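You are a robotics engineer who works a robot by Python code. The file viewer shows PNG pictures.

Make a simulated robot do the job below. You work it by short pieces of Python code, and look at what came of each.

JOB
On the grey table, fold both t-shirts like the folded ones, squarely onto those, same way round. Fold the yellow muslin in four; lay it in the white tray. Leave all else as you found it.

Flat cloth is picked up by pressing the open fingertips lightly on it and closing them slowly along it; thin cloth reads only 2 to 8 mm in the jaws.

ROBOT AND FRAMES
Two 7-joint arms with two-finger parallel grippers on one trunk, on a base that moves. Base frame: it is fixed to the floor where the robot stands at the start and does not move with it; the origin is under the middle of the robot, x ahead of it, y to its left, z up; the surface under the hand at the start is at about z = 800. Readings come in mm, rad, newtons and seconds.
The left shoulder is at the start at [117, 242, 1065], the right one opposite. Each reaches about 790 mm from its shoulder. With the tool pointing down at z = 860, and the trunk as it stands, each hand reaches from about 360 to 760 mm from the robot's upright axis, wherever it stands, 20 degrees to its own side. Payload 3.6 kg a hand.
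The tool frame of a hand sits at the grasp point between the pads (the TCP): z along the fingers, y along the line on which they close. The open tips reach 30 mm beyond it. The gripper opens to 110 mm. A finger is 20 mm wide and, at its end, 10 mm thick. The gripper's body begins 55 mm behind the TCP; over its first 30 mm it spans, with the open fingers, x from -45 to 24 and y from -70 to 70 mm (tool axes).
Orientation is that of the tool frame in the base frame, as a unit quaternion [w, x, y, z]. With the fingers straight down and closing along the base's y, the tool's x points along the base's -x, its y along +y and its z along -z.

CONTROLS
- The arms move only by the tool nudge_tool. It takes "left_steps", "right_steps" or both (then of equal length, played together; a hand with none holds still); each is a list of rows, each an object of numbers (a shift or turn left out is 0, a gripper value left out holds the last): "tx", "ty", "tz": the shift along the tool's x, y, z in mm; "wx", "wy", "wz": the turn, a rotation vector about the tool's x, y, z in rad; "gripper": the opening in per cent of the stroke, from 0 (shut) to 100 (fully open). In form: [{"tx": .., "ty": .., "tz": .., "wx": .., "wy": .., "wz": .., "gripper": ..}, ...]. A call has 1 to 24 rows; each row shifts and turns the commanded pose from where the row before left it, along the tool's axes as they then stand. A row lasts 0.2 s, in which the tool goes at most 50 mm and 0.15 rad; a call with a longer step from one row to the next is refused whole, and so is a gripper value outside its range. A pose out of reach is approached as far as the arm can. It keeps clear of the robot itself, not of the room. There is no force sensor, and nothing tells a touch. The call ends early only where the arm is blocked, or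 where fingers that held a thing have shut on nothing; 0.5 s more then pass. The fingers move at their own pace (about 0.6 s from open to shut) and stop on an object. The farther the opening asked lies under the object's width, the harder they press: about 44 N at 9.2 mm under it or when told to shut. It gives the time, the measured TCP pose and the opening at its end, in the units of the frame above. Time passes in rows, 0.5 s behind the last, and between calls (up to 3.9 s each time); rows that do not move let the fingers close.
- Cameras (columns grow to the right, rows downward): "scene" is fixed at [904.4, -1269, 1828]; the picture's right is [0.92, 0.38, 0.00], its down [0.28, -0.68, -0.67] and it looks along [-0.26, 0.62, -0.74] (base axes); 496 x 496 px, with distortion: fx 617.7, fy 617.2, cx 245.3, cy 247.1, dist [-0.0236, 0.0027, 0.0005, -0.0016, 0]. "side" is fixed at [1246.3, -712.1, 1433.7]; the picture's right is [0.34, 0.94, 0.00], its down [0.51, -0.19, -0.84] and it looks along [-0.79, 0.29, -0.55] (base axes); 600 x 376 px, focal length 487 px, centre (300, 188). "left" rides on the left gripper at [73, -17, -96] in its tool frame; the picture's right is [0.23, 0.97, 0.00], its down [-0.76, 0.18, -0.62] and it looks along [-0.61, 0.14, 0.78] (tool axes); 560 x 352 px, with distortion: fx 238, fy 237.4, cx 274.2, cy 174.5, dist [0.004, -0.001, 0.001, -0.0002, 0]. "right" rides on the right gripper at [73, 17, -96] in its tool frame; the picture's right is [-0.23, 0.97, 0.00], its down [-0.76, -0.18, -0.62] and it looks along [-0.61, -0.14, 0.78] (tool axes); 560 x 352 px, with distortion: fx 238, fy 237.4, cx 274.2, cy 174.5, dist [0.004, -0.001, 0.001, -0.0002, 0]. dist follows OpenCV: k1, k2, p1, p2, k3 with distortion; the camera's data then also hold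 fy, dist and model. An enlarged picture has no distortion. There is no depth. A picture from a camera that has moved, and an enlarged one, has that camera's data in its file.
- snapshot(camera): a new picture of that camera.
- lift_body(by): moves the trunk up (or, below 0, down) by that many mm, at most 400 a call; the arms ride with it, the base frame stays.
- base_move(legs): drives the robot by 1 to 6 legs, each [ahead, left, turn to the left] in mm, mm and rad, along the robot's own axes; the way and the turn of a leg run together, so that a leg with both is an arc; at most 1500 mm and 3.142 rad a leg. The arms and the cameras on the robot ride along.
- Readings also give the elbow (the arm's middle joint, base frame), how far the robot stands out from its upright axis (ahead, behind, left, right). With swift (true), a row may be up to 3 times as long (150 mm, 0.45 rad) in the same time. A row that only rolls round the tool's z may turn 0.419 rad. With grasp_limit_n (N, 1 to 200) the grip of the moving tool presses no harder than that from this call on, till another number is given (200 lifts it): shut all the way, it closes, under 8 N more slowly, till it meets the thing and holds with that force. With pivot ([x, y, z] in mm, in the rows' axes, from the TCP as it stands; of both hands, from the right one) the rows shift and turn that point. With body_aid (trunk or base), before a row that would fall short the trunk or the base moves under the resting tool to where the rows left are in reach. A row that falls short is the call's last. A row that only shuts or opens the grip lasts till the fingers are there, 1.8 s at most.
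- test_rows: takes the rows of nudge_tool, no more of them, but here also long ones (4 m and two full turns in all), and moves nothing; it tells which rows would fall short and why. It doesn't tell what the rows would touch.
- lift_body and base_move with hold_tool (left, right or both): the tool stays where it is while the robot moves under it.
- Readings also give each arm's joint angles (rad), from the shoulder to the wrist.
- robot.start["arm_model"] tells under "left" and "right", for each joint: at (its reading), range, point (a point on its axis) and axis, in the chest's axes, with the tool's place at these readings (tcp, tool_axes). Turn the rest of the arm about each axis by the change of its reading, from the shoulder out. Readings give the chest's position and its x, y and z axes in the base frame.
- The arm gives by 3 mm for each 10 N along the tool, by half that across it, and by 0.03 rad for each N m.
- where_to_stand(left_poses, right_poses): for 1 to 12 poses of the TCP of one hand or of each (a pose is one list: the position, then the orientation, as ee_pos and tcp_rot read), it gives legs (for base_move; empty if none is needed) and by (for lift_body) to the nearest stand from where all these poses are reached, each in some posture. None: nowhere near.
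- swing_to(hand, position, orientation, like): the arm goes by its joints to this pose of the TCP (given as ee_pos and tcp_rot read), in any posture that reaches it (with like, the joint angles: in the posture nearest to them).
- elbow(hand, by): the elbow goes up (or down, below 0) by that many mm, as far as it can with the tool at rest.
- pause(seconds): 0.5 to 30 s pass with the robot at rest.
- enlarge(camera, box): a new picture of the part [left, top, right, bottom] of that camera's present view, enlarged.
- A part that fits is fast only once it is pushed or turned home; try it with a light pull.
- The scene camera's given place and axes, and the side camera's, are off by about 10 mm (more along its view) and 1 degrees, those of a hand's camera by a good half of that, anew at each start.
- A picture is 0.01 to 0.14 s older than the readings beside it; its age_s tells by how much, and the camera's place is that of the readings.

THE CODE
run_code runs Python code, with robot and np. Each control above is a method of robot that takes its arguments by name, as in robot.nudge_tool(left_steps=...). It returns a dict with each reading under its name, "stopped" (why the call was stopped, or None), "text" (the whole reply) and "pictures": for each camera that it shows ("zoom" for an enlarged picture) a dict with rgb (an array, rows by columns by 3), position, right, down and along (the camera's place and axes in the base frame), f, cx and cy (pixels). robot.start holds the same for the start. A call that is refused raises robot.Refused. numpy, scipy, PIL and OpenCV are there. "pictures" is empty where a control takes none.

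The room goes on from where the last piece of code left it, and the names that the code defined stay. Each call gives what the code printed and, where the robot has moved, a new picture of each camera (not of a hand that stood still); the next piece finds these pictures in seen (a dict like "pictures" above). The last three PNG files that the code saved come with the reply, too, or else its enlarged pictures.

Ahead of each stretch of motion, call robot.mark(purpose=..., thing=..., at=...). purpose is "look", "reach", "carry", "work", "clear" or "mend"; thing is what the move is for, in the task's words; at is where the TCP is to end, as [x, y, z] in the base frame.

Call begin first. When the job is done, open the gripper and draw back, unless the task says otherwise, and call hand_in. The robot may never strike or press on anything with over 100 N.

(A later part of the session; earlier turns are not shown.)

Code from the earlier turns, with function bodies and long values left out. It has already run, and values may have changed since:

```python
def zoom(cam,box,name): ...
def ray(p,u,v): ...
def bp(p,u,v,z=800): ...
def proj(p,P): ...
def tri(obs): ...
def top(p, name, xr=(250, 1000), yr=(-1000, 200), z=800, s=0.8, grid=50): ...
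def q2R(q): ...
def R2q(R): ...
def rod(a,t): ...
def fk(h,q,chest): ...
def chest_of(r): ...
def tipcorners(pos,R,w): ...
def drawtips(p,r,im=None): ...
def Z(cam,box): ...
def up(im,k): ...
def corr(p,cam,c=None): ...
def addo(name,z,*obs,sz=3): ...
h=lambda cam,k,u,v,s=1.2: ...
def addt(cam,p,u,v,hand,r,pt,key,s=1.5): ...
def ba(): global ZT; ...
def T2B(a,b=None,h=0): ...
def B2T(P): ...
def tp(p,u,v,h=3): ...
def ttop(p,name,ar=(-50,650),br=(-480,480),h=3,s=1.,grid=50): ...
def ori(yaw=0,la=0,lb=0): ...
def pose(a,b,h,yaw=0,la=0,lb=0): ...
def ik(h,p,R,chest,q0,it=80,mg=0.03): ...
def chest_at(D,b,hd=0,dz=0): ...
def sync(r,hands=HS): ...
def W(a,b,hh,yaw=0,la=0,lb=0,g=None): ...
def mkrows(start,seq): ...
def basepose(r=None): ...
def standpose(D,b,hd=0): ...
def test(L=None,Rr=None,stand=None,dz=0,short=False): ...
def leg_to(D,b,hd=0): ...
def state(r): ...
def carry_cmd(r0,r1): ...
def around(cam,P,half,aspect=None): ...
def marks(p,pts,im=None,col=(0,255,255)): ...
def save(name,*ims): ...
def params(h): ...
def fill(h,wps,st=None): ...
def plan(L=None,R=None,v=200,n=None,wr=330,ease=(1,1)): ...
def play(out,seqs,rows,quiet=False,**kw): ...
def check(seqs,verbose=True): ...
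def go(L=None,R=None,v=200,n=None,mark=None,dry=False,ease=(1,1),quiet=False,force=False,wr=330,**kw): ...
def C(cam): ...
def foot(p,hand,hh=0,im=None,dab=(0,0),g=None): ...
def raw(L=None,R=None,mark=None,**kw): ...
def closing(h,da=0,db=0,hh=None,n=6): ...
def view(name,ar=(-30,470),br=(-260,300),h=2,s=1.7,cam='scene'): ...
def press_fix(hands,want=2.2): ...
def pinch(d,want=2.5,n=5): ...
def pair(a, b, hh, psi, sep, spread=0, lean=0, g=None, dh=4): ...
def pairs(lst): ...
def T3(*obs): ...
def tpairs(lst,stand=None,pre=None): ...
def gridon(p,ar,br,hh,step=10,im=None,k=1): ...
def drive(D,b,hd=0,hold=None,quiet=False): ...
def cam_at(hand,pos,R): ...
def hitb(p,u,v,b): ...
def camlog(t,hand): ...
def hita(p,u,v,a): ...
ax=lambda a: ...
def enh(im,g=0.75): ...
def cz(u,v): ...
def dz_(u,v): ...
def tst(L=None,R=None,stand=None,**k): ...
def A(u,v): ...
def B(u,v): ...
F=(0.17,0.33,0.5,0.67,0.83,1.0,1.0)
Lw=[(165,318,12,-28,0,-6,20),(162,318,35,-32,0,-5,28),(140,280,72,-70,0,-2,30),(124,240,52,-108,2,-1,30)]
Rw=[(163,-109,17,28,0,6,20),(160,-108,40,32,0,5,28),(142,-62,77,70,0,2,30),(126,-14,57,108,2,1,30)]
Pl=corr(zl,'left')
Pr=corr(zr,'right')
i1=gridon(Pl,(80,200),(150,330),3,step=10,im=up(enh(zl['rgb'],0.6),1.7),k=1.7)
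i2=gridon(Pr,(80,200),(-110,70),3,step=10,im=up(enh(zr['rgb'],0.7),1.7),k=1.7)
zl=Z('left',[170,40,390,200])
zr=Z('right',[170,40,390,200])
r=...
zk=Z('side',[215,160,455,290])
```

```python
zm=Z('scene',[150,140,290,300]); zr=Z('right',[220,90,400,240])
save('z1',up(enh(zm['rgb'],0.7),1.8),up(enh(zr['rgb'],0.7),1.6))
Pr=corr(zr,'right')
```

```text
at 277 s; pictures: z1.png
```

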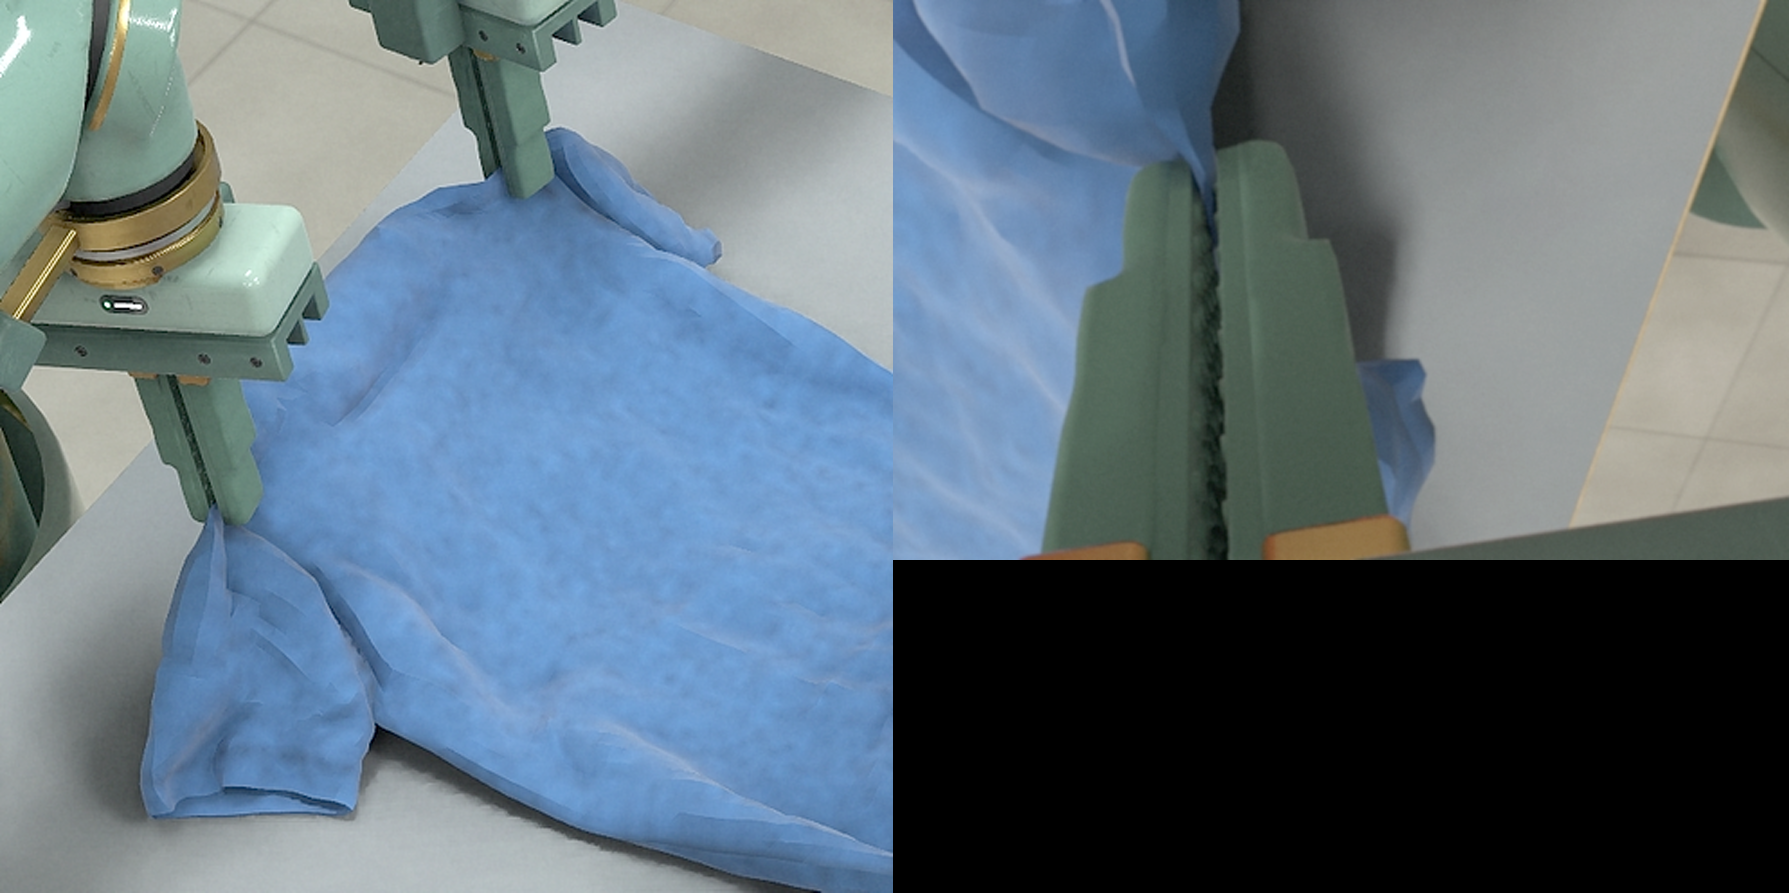

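```python
print(hitb(Pr,(1420-893)/1.6,362/1.6,72))
pa=[(84,0,52),(85,-6,37),(98,-13,24),(116,-19,10),(119,-20,6)]
r=go(L=[(a,231+db,h,-102,12,0,0) for a,db,h in pa],R=[(a,12+db,h+5,102,12,0,0) for a,db,h in pa],v=70,mark=('work','blue t-shirt: lay the shoulders down','left'))
view('t1',ar=(0,500),br=(-160,340),s=2)
zk=Z('side',[215,160,455,290]); save('z3',up(enh(zk['rgb'],0.6),2.5))
```

```text
[54. 72. 39.]
8 rows
t=278.6 base D=318 b=153 hd=-0.3 chest z=1070
 left tip [119.2 212.4   6.1] err [0.1 1.4 0.1] rot 0.004 grip 2.4 elbow [ 82. 498. 178.] q [ 1.53  0.44 -1.42  2.18  1.91 -2.21  0.67]
 right tip [119.7  -6.8  11.2] err [0.7 1.2 0.2] rot 0.003 grip 2.4 elbow [  32. -293.  222.] q [ 1.66  0.79 -1.52  2.34  1.84 -1.94  0.38]
at 279 s; pictures: scene, right, left, side, t1.png, z3.png
```

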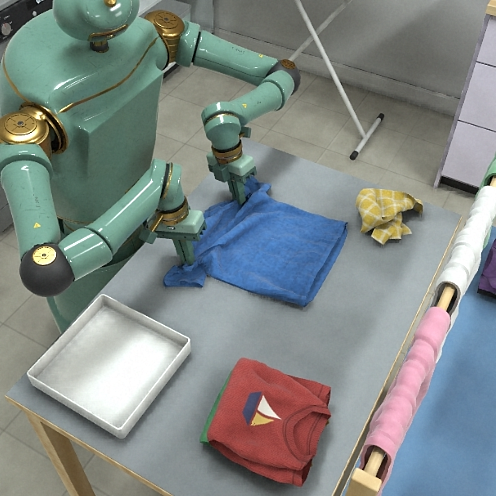

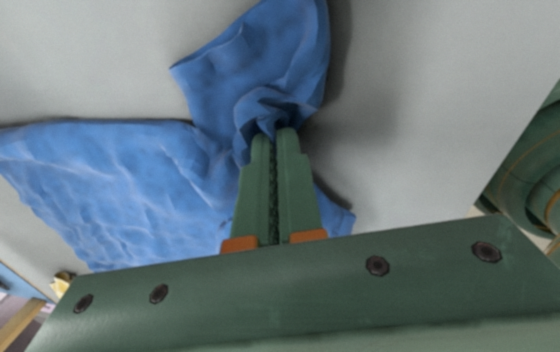

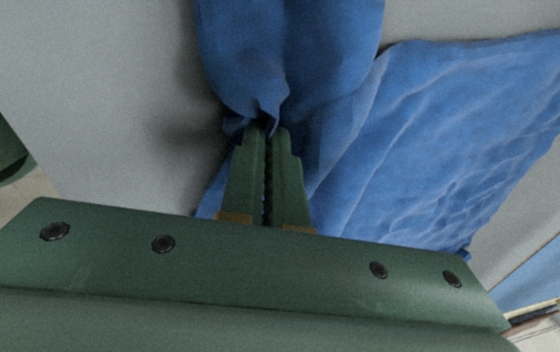

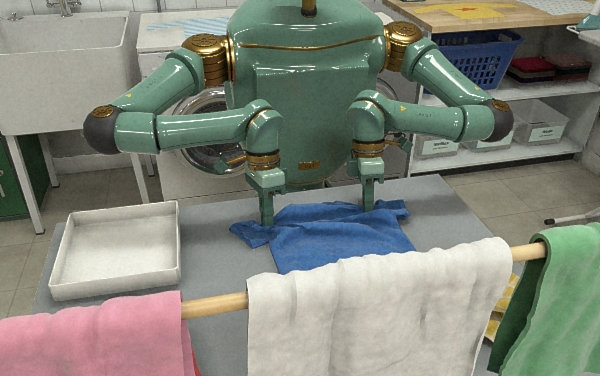

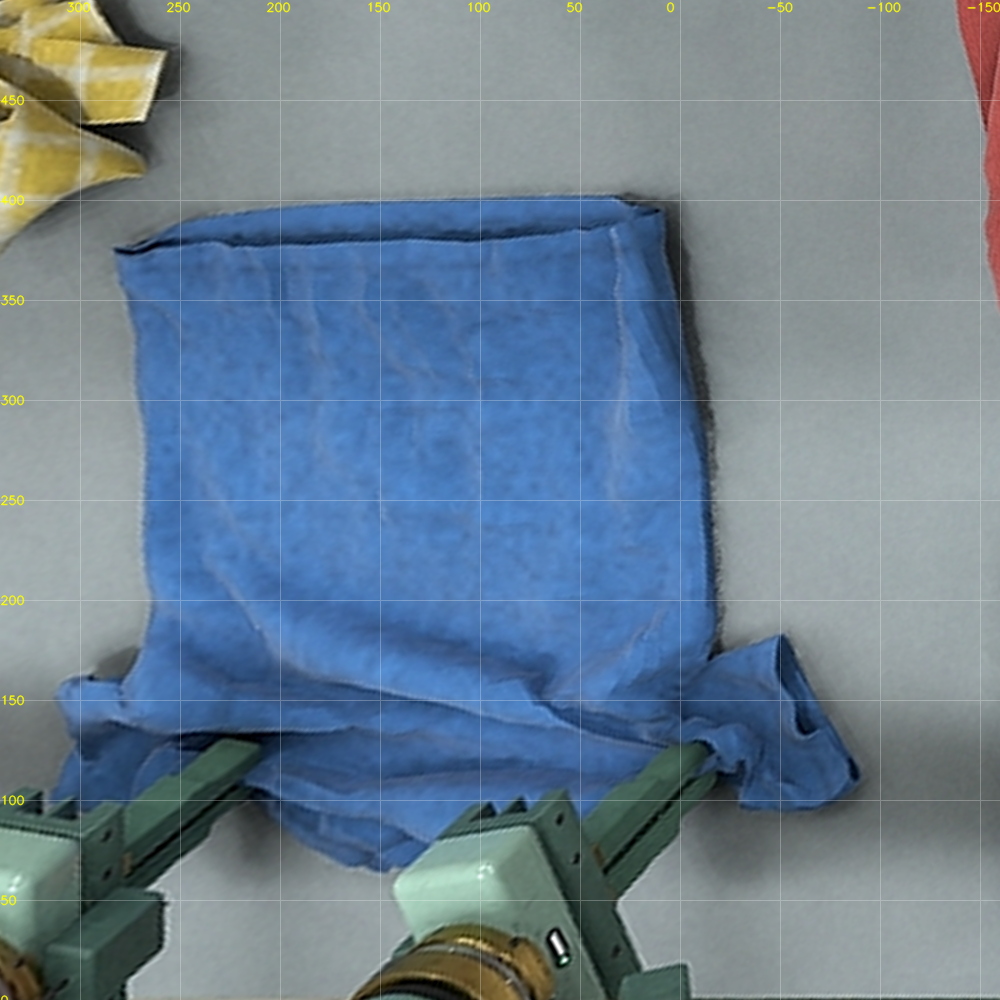

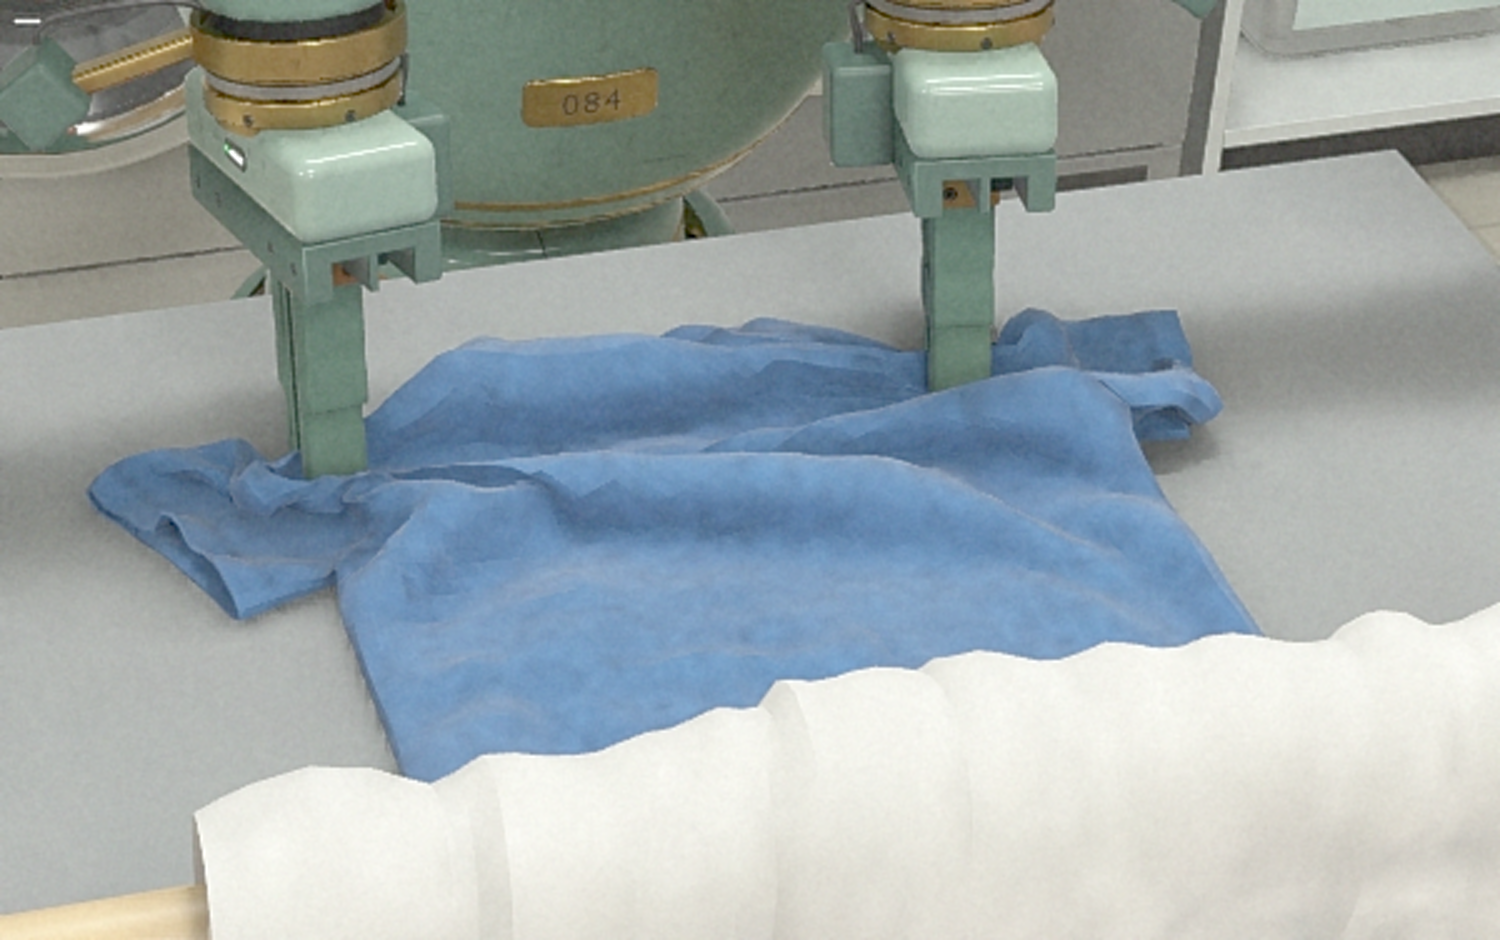

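```python
pa=[(104,-16,5),(85,-11,5)]
r=go(L=[(a,231+db+1,h,-102,8,0,0) for a,db,h in pa],R=[(a,12+db-1,h+5,102,8,0,0) for a,db,h in pa],v=45,mark=('work','blue t-shirt: lay the shoulders down','left'))
zm=Z('scene',[150,150,290,300]); zr=Z('right',[150,0,450,240]); zl=Z('left',[120,0,420,240])
save('z1',up(enh(zl['rgb'],0.6),1.7),up(enh(zr['rgb'],0.7),1.7))
view('t1',ar=(0,500),br=(-160,340),s=2)
zk=Z('side',[215,160,455,290]); save('z3',up(enh(zk['rgb'],0.6),2.5))
```

```text
7 rows
t=280.9 base D=318 b=153 hd=-0.3 chest z=1070
 left tip [ 85.7 222.3   4.5] err [ 0.5  1.4 -0.5] rot 0.007 grip 2.4 elbow [ 79. 508. 184.] q [ 1.55  0.48 -1.44  2.27  1.98 -2.18  0.72]
 right tip [85.7  0.7 10. ] err [ 0.5  0.7 -0. ] rot 0.006 grip 2.4 elbow [  38. -288.  228.] q [ 1.69  0.77 -1.56  2.4   1.91 -1.95  0.47]
at 281 s; pictures: scene, right, left, side, z1.png, t1.png, z3.png
```

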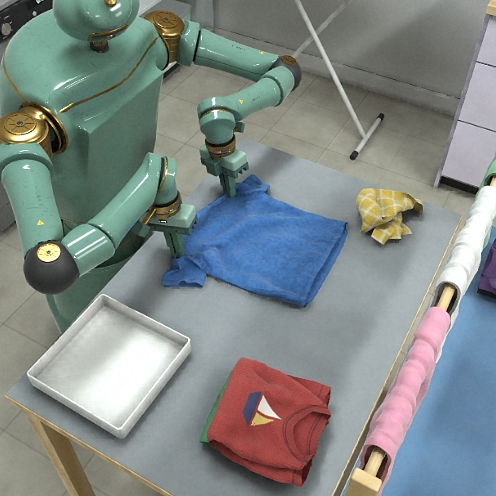

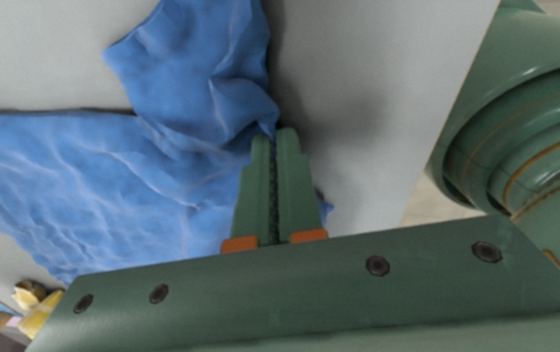

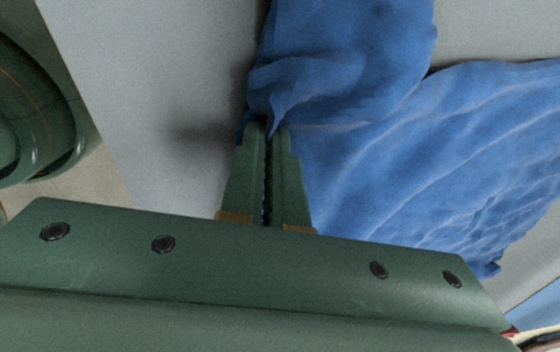

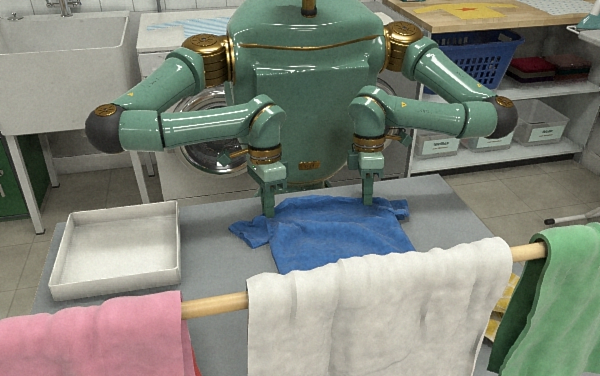

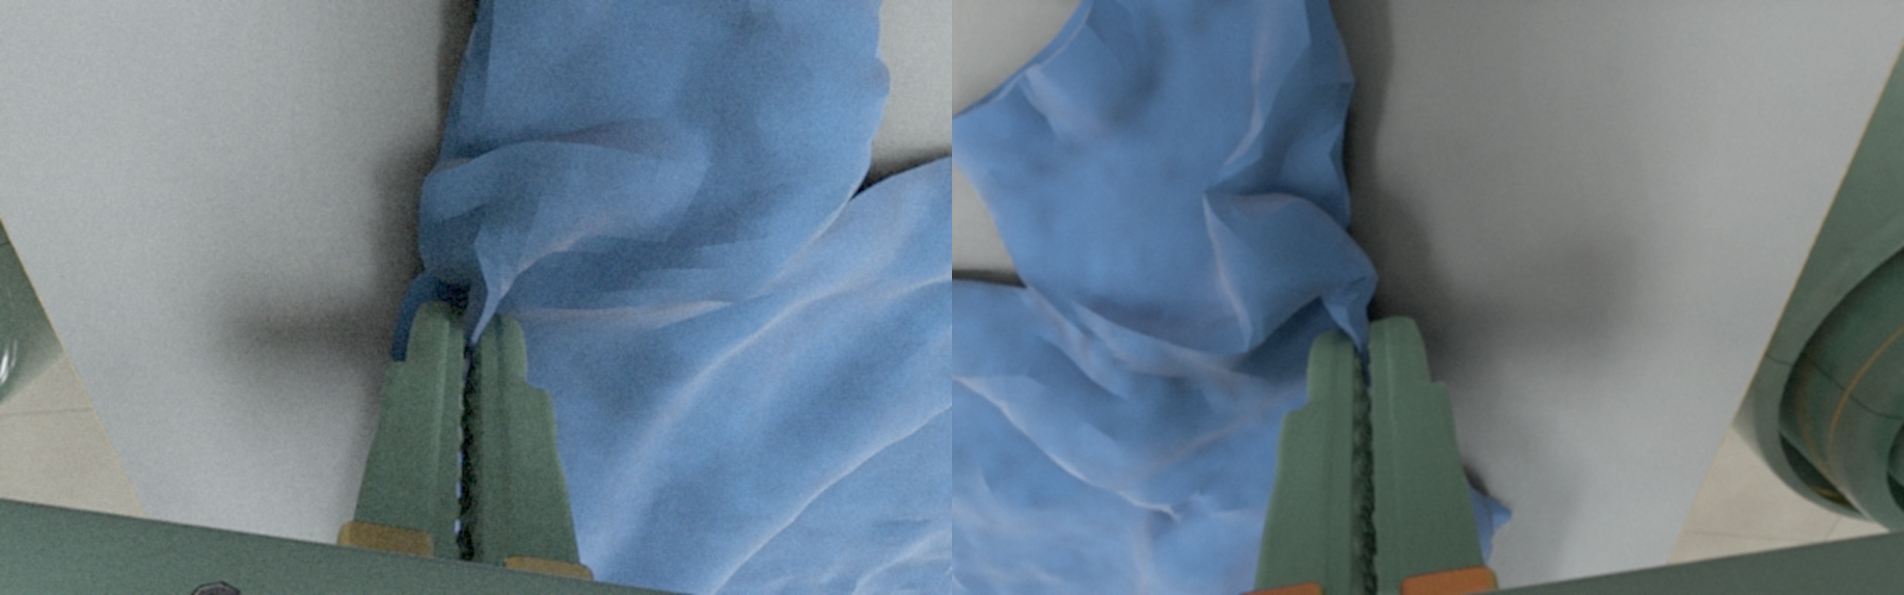

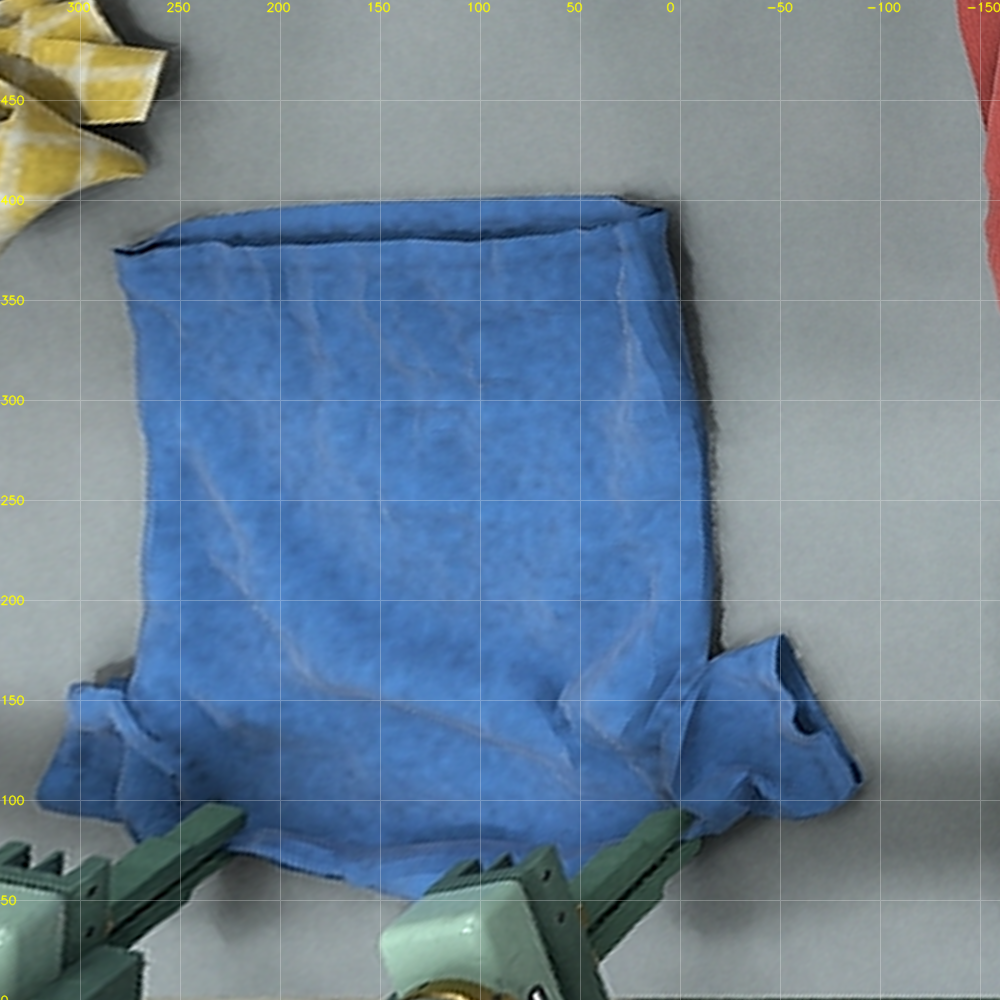

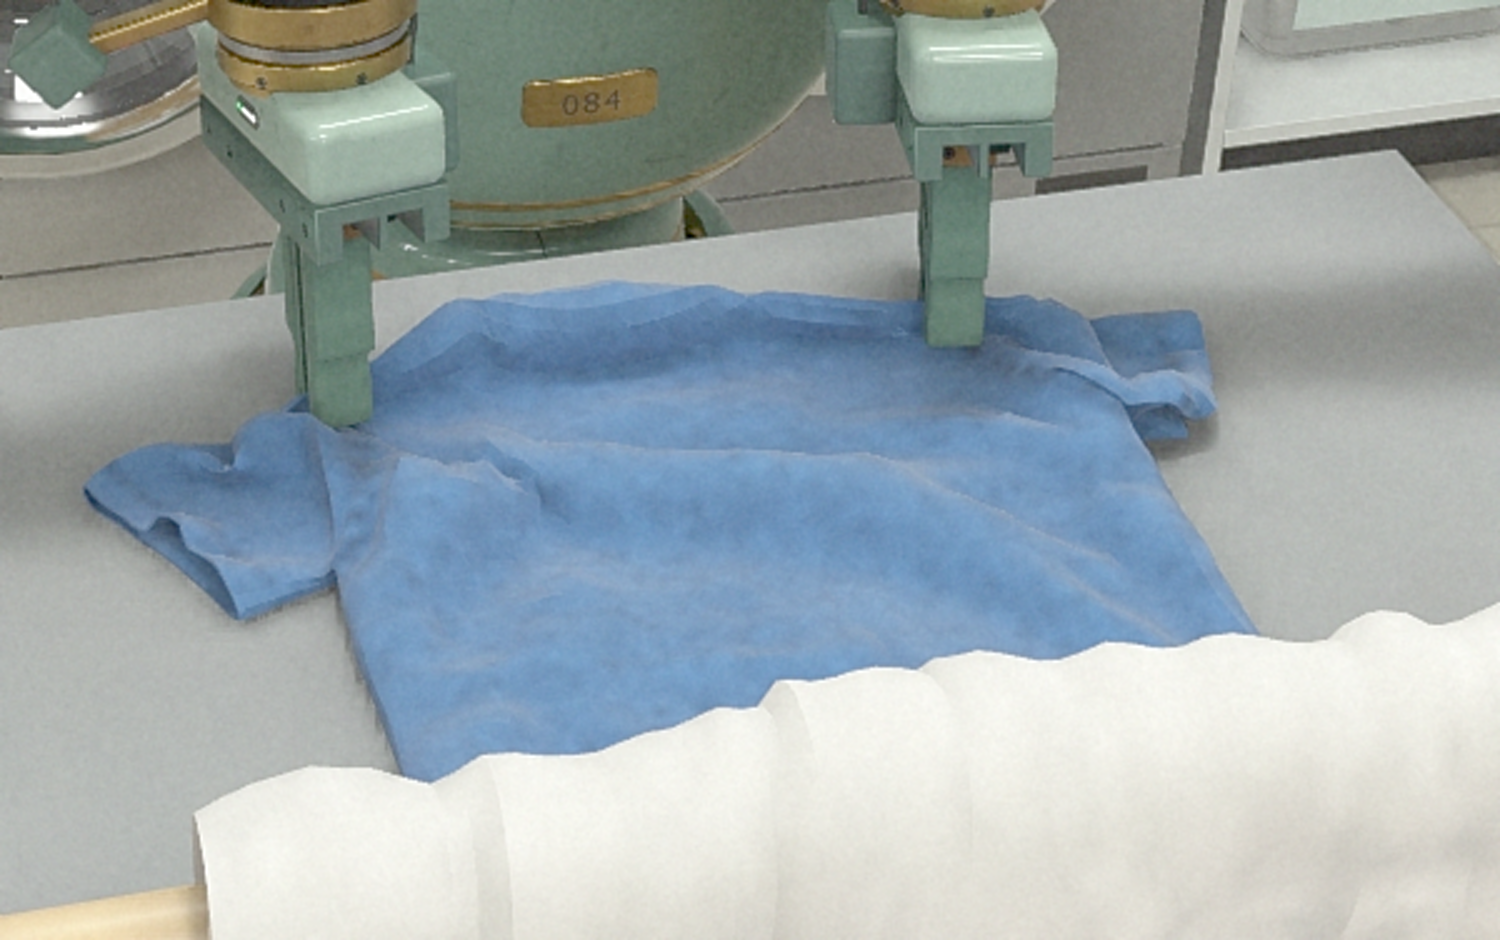

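```python
Lw=[(84,221,5,-102,8,0,18),(80,221,30,-100,6,0,26),(62,200,58,-95,3,0,30),(52,172,50,-92,2,0,30)]
Rw=[(84,0,10,102,8,0,18),(80,0,35,100,6,0,26),(62,25,63,95,3,0,30),(52,58,55,92,2,0,30)]
r=go(L=Lw,R=Rw,v=130,mark=('reach','blue t-shirt collar tips','left'))
zl=Z('left',[130,10,430,220]); zr=Z('right',[130,10,430,220]);Pl=corr(zl,'left');Pr=corr(zr,'right')
i1=gridon(Pl,(0,120),(100,260),3,step=10,im=up(enh(zl['rgb'],0.55),1.7),k=1.7)
i2=gridon(Pr,(0,120),(-30,130),3,step=10,im=up(enh(zr['rgb'],0.7),1.7),k=1.7)
save('z2',i1,i2)
zk=Z('side',[215,160,455,290]); save('z3',up(enh(zk['rgb'],0.6),2.5))
```

```text
7 rows
t=287.8 base D=318 b=153 hd=-0.3 chest z=1070
 left tip [ 51.9 173.5  50.4] err [0.1 1.4 0.4] rot 0.004 grip 30.8 elbow [106. 454. 239.] q [ 1.75  0.29 -1.47  2.18  2.22 -2.09  0.99]
 right tip [51.9 58.7 54.8] err [-0.2  0.7 -0.2] rot 0.004 grip 30.8 elbow [  79. -228.  280.] q [ 1.9   0.54 -1.58  2.35  2.18 -1.9   0.8 ]
at 288 s; pictures: scene, right, left, side, z2.png, z3.png
```

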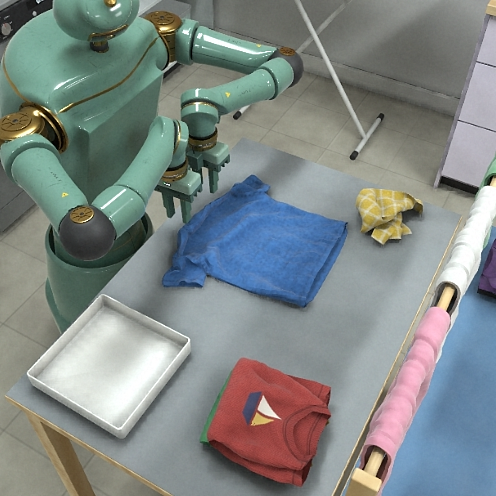

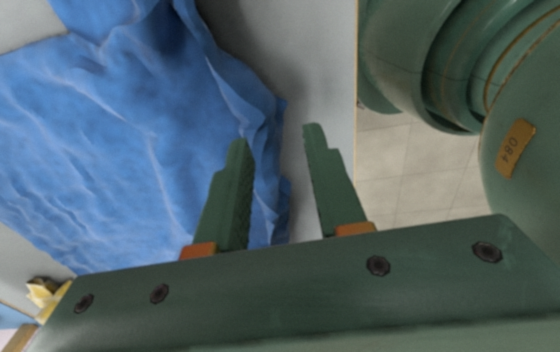

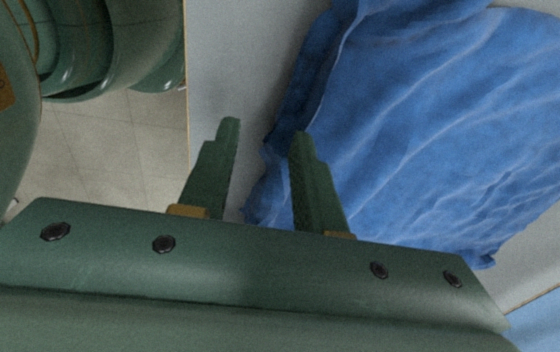

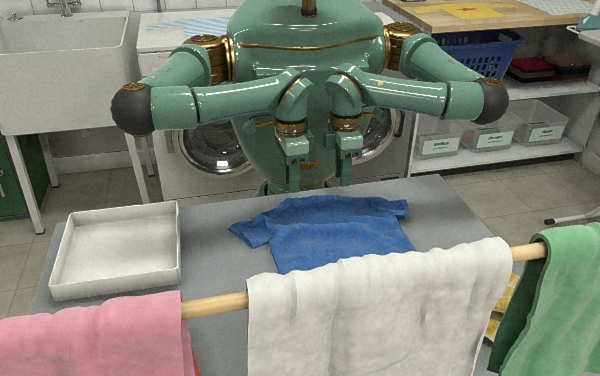

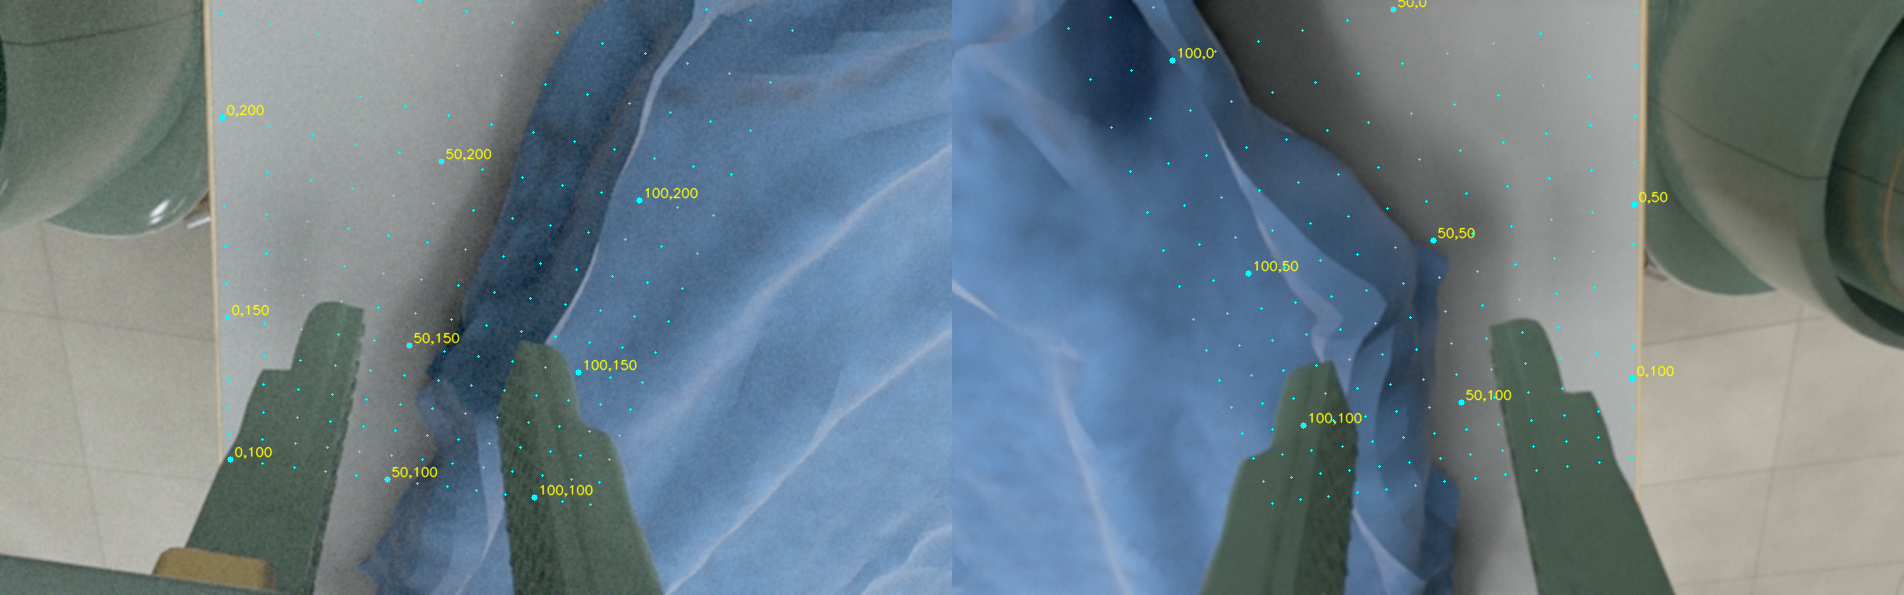

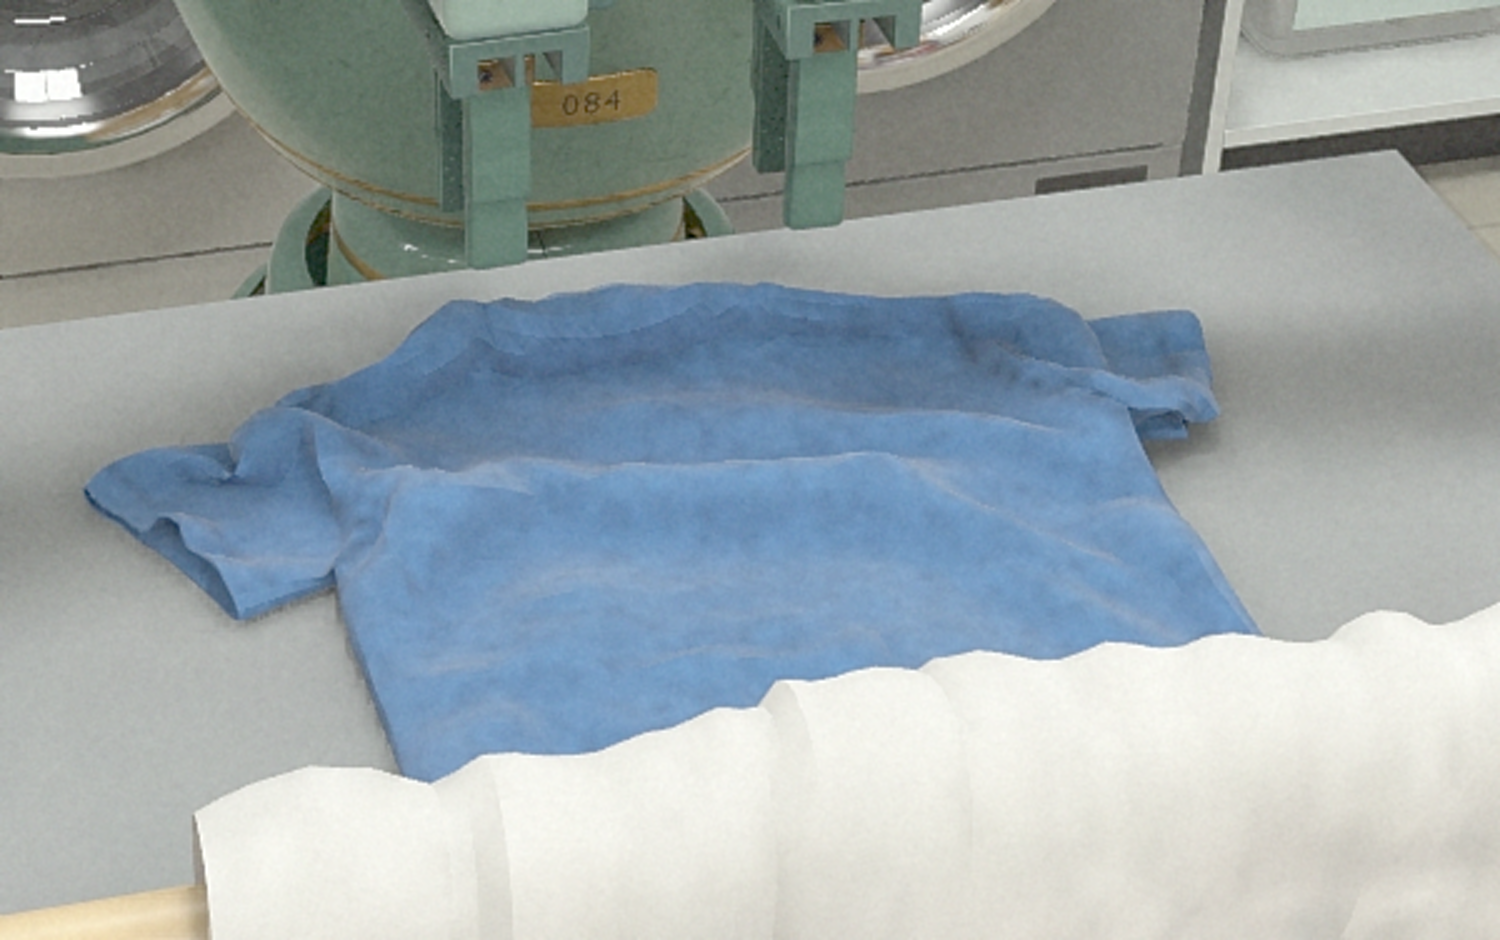

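```python
zl=Z('left',[225,90,335,230]); zr=Z('right',[225,70,335,230]);Pl=corr(zl,'left');Pr=corr(zr,'right')
i1=gridon(Pl,(20,100),(50,200),2,step=10,im=up(enh(zl['rgb'],0.45),2.4),k=2.4)
i2=gridon(Pr,(20,100),(30,170),2,step=10,im=up(enh(zr['rgb'],0.6),2.4),k=2.4)
save('z2',i1[:,300:1100],i2[:,300:1100])
zm=Z('scene',[160,170,270,280]); save('z1',up(enh(zm['rgb'],0.7),2))
```

```text
at 288 s; pictures: z2.png, z1.png
```

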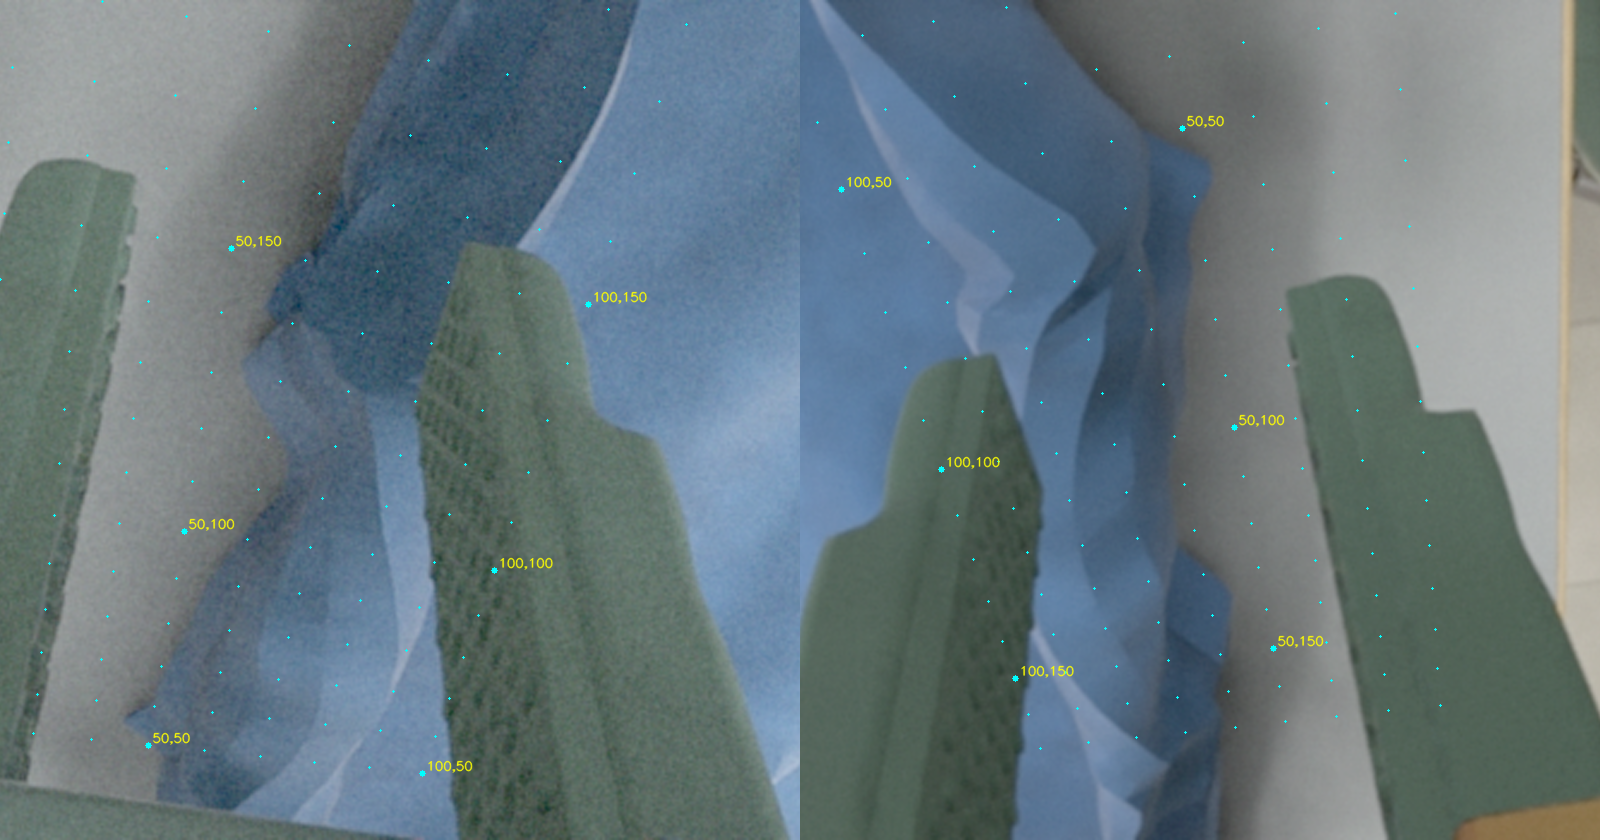

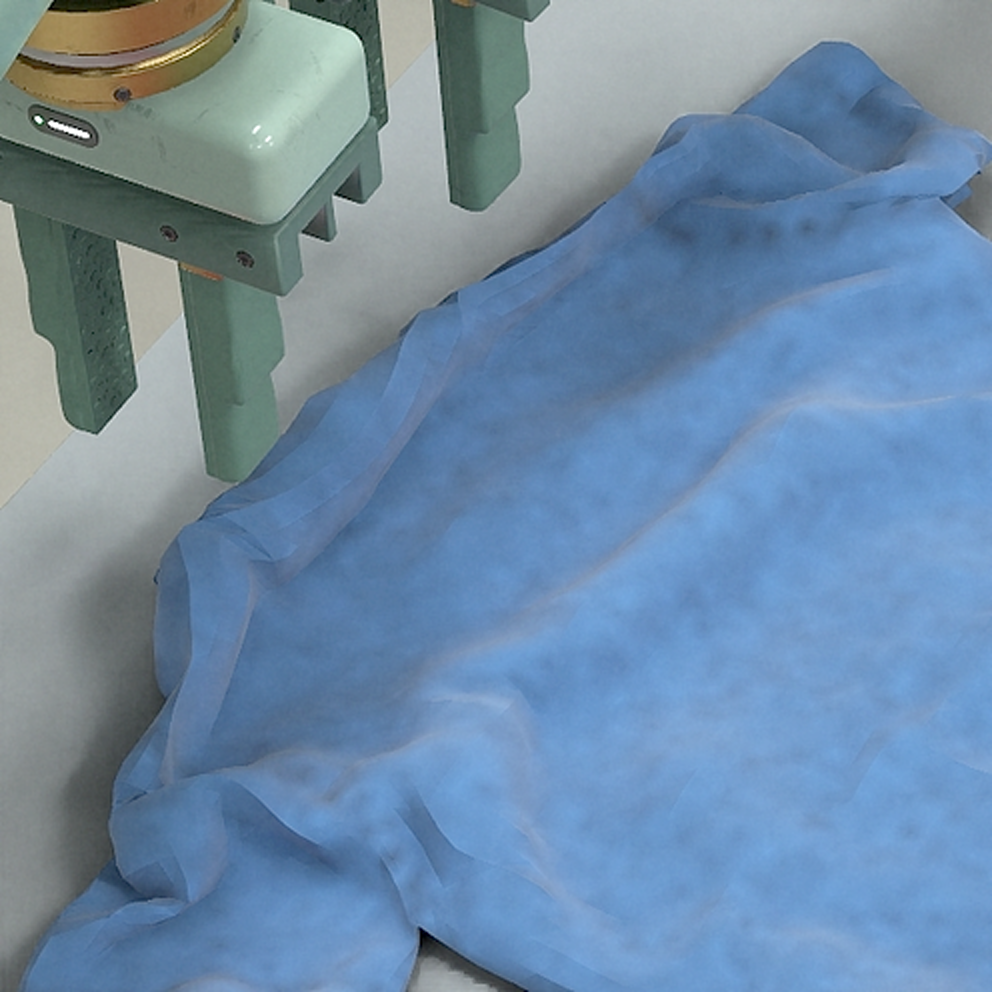

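```python
Lw=[(38,152,26,-90,-3,-3,20),(48,146,9,-90,-4,-4,20),(50,145,-2,-90,-4,-4,20)]
Rw=[(29,54,31,90,-3,3,20),(38,55,14,90,-4,4,20),(40,55,3.2,90,-4,4,20)]
print(tst(Lw+[(15,165,-2,-90,-4,-4,20)],Rw+[(12,73,3.2,90,-4,4,20)])['text'])
```

```text
every row is in reach
every row is in reach
at 288 s; pictures: scene, side
```

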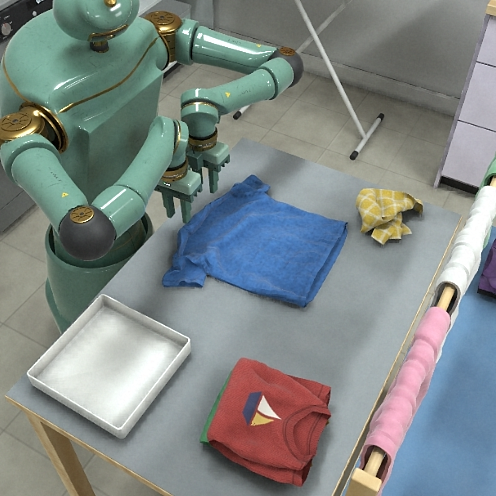

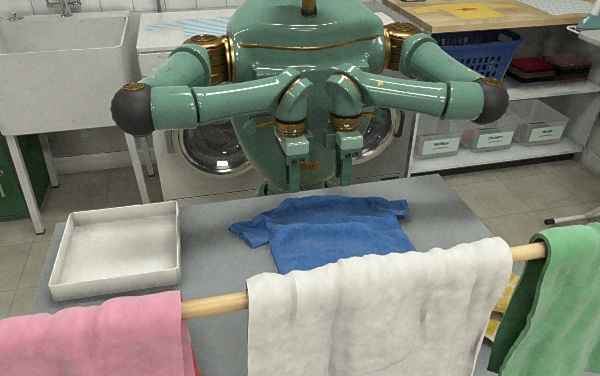

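```python
r=go(L=Lw,R=Rw,v=80,mark=('reach','blue t-shirt collar tips','left'))
zl=Z('left',[170,60,390,220]); zr=Z('right',[170,60,390,220])
save('z2',up(enh(zl['rgb'],0.5),1.6),up(enh(zr['rgb'],0.65),1.6))
```

```text
7 rows
t=289.6 base D=318 b=153 hd=-0.3 chest z=1071
 left tip [ 49.7 146.    2.1] err [-0.5  0.9  4.1] rot 0.008 grip 20.4 elbow [ 97. 446. 180.] q [ 1.55  0.26 -1.45  2.08  2.07 -2.04  0.9 ]
 right tip [39.8 55.7  5.5] err [-0.4  0.7  2.3] rot 0.007 grip 20.8 elbow [  64. -249.  224.] q [ 1.7   0.62 -1.58  2.33  2.05 -1.82  0.7 ]
at 290 s; pictures: scene, right, left, side, z2.png
```

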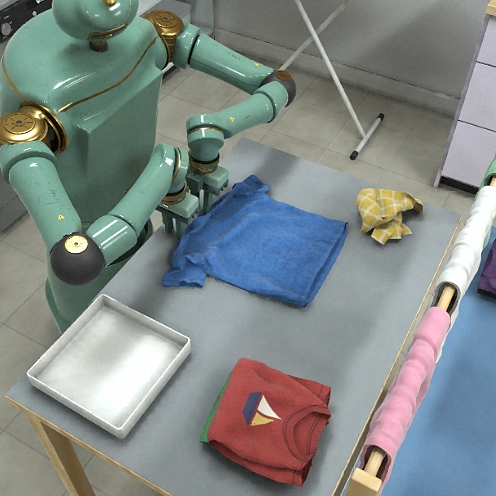

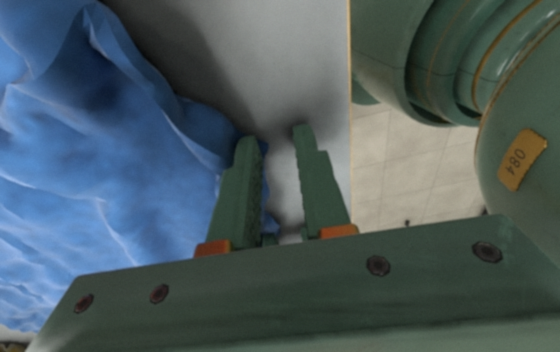

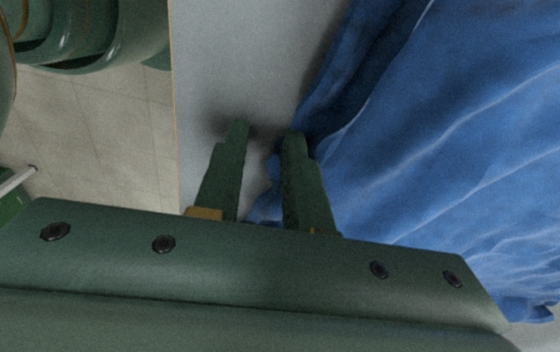

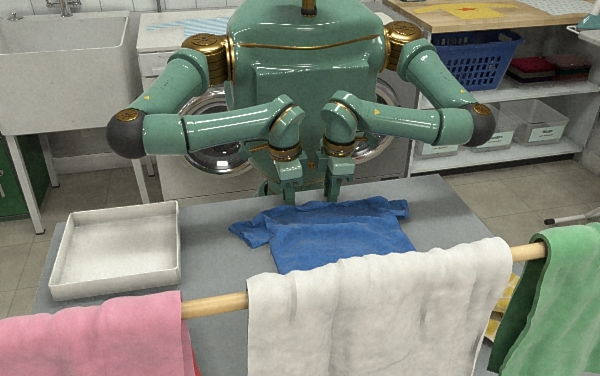

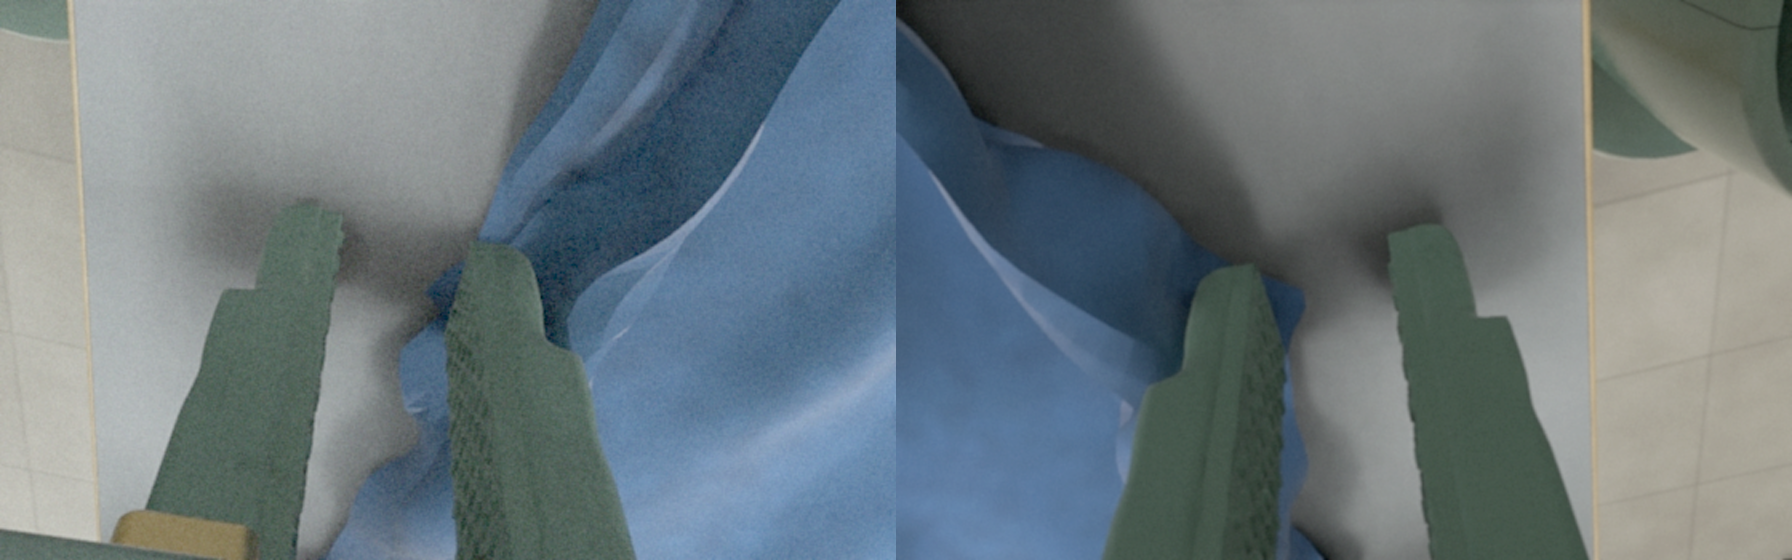

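```python
r=go(L=[(32,156,-0.3,-90,-4,-4,20),(14,166,-0.3,-90,-4,-4,20)],R=[(25,63,3.2,90,-4,4,20),(11,71,3.2,90,-4,4,20)],v=45,mark=('work','blue t-shirt: smooth the collar out','left'))
zl=Z('left',[170,60,390,220]); zr=Z('right',[170,60,390,220])
save('z2',up(enh(zl['rgb'],0.5),1.6),up(enh(zr['rgb'],0.65),1.6))
view('t1',ar=(-30,470),br=(-140,360),s=2)
zk=Z('side',[215,160,455,290]); save('z3',up(enh(zk['rgb'],0.6),2.5))
```

```text
7 rows
t=291.3 base D=318 b=153 hd=-0.3 chest z=1070
 left tip [ 14.2 166.9  -0. ] err [0.2 1.  0.2] rot 0.004 grip 20.8 elbow [ 93. 462. 176.] q [ 1.54  0.32 -1.48  2.24  2.06 -2.03  1.01]
 right tip [13.1 71.   5.4] err [1.8 0.1 2.2] rot 0.012 grip 20.8 elbow [  77. -228.  228.] q [ 1.72  0.55 -1.61  2.4   2.02 -1.81  0.84]
at 291 s; pictures: scene, right, left, side, z2.png, t1.png, z3.png
```

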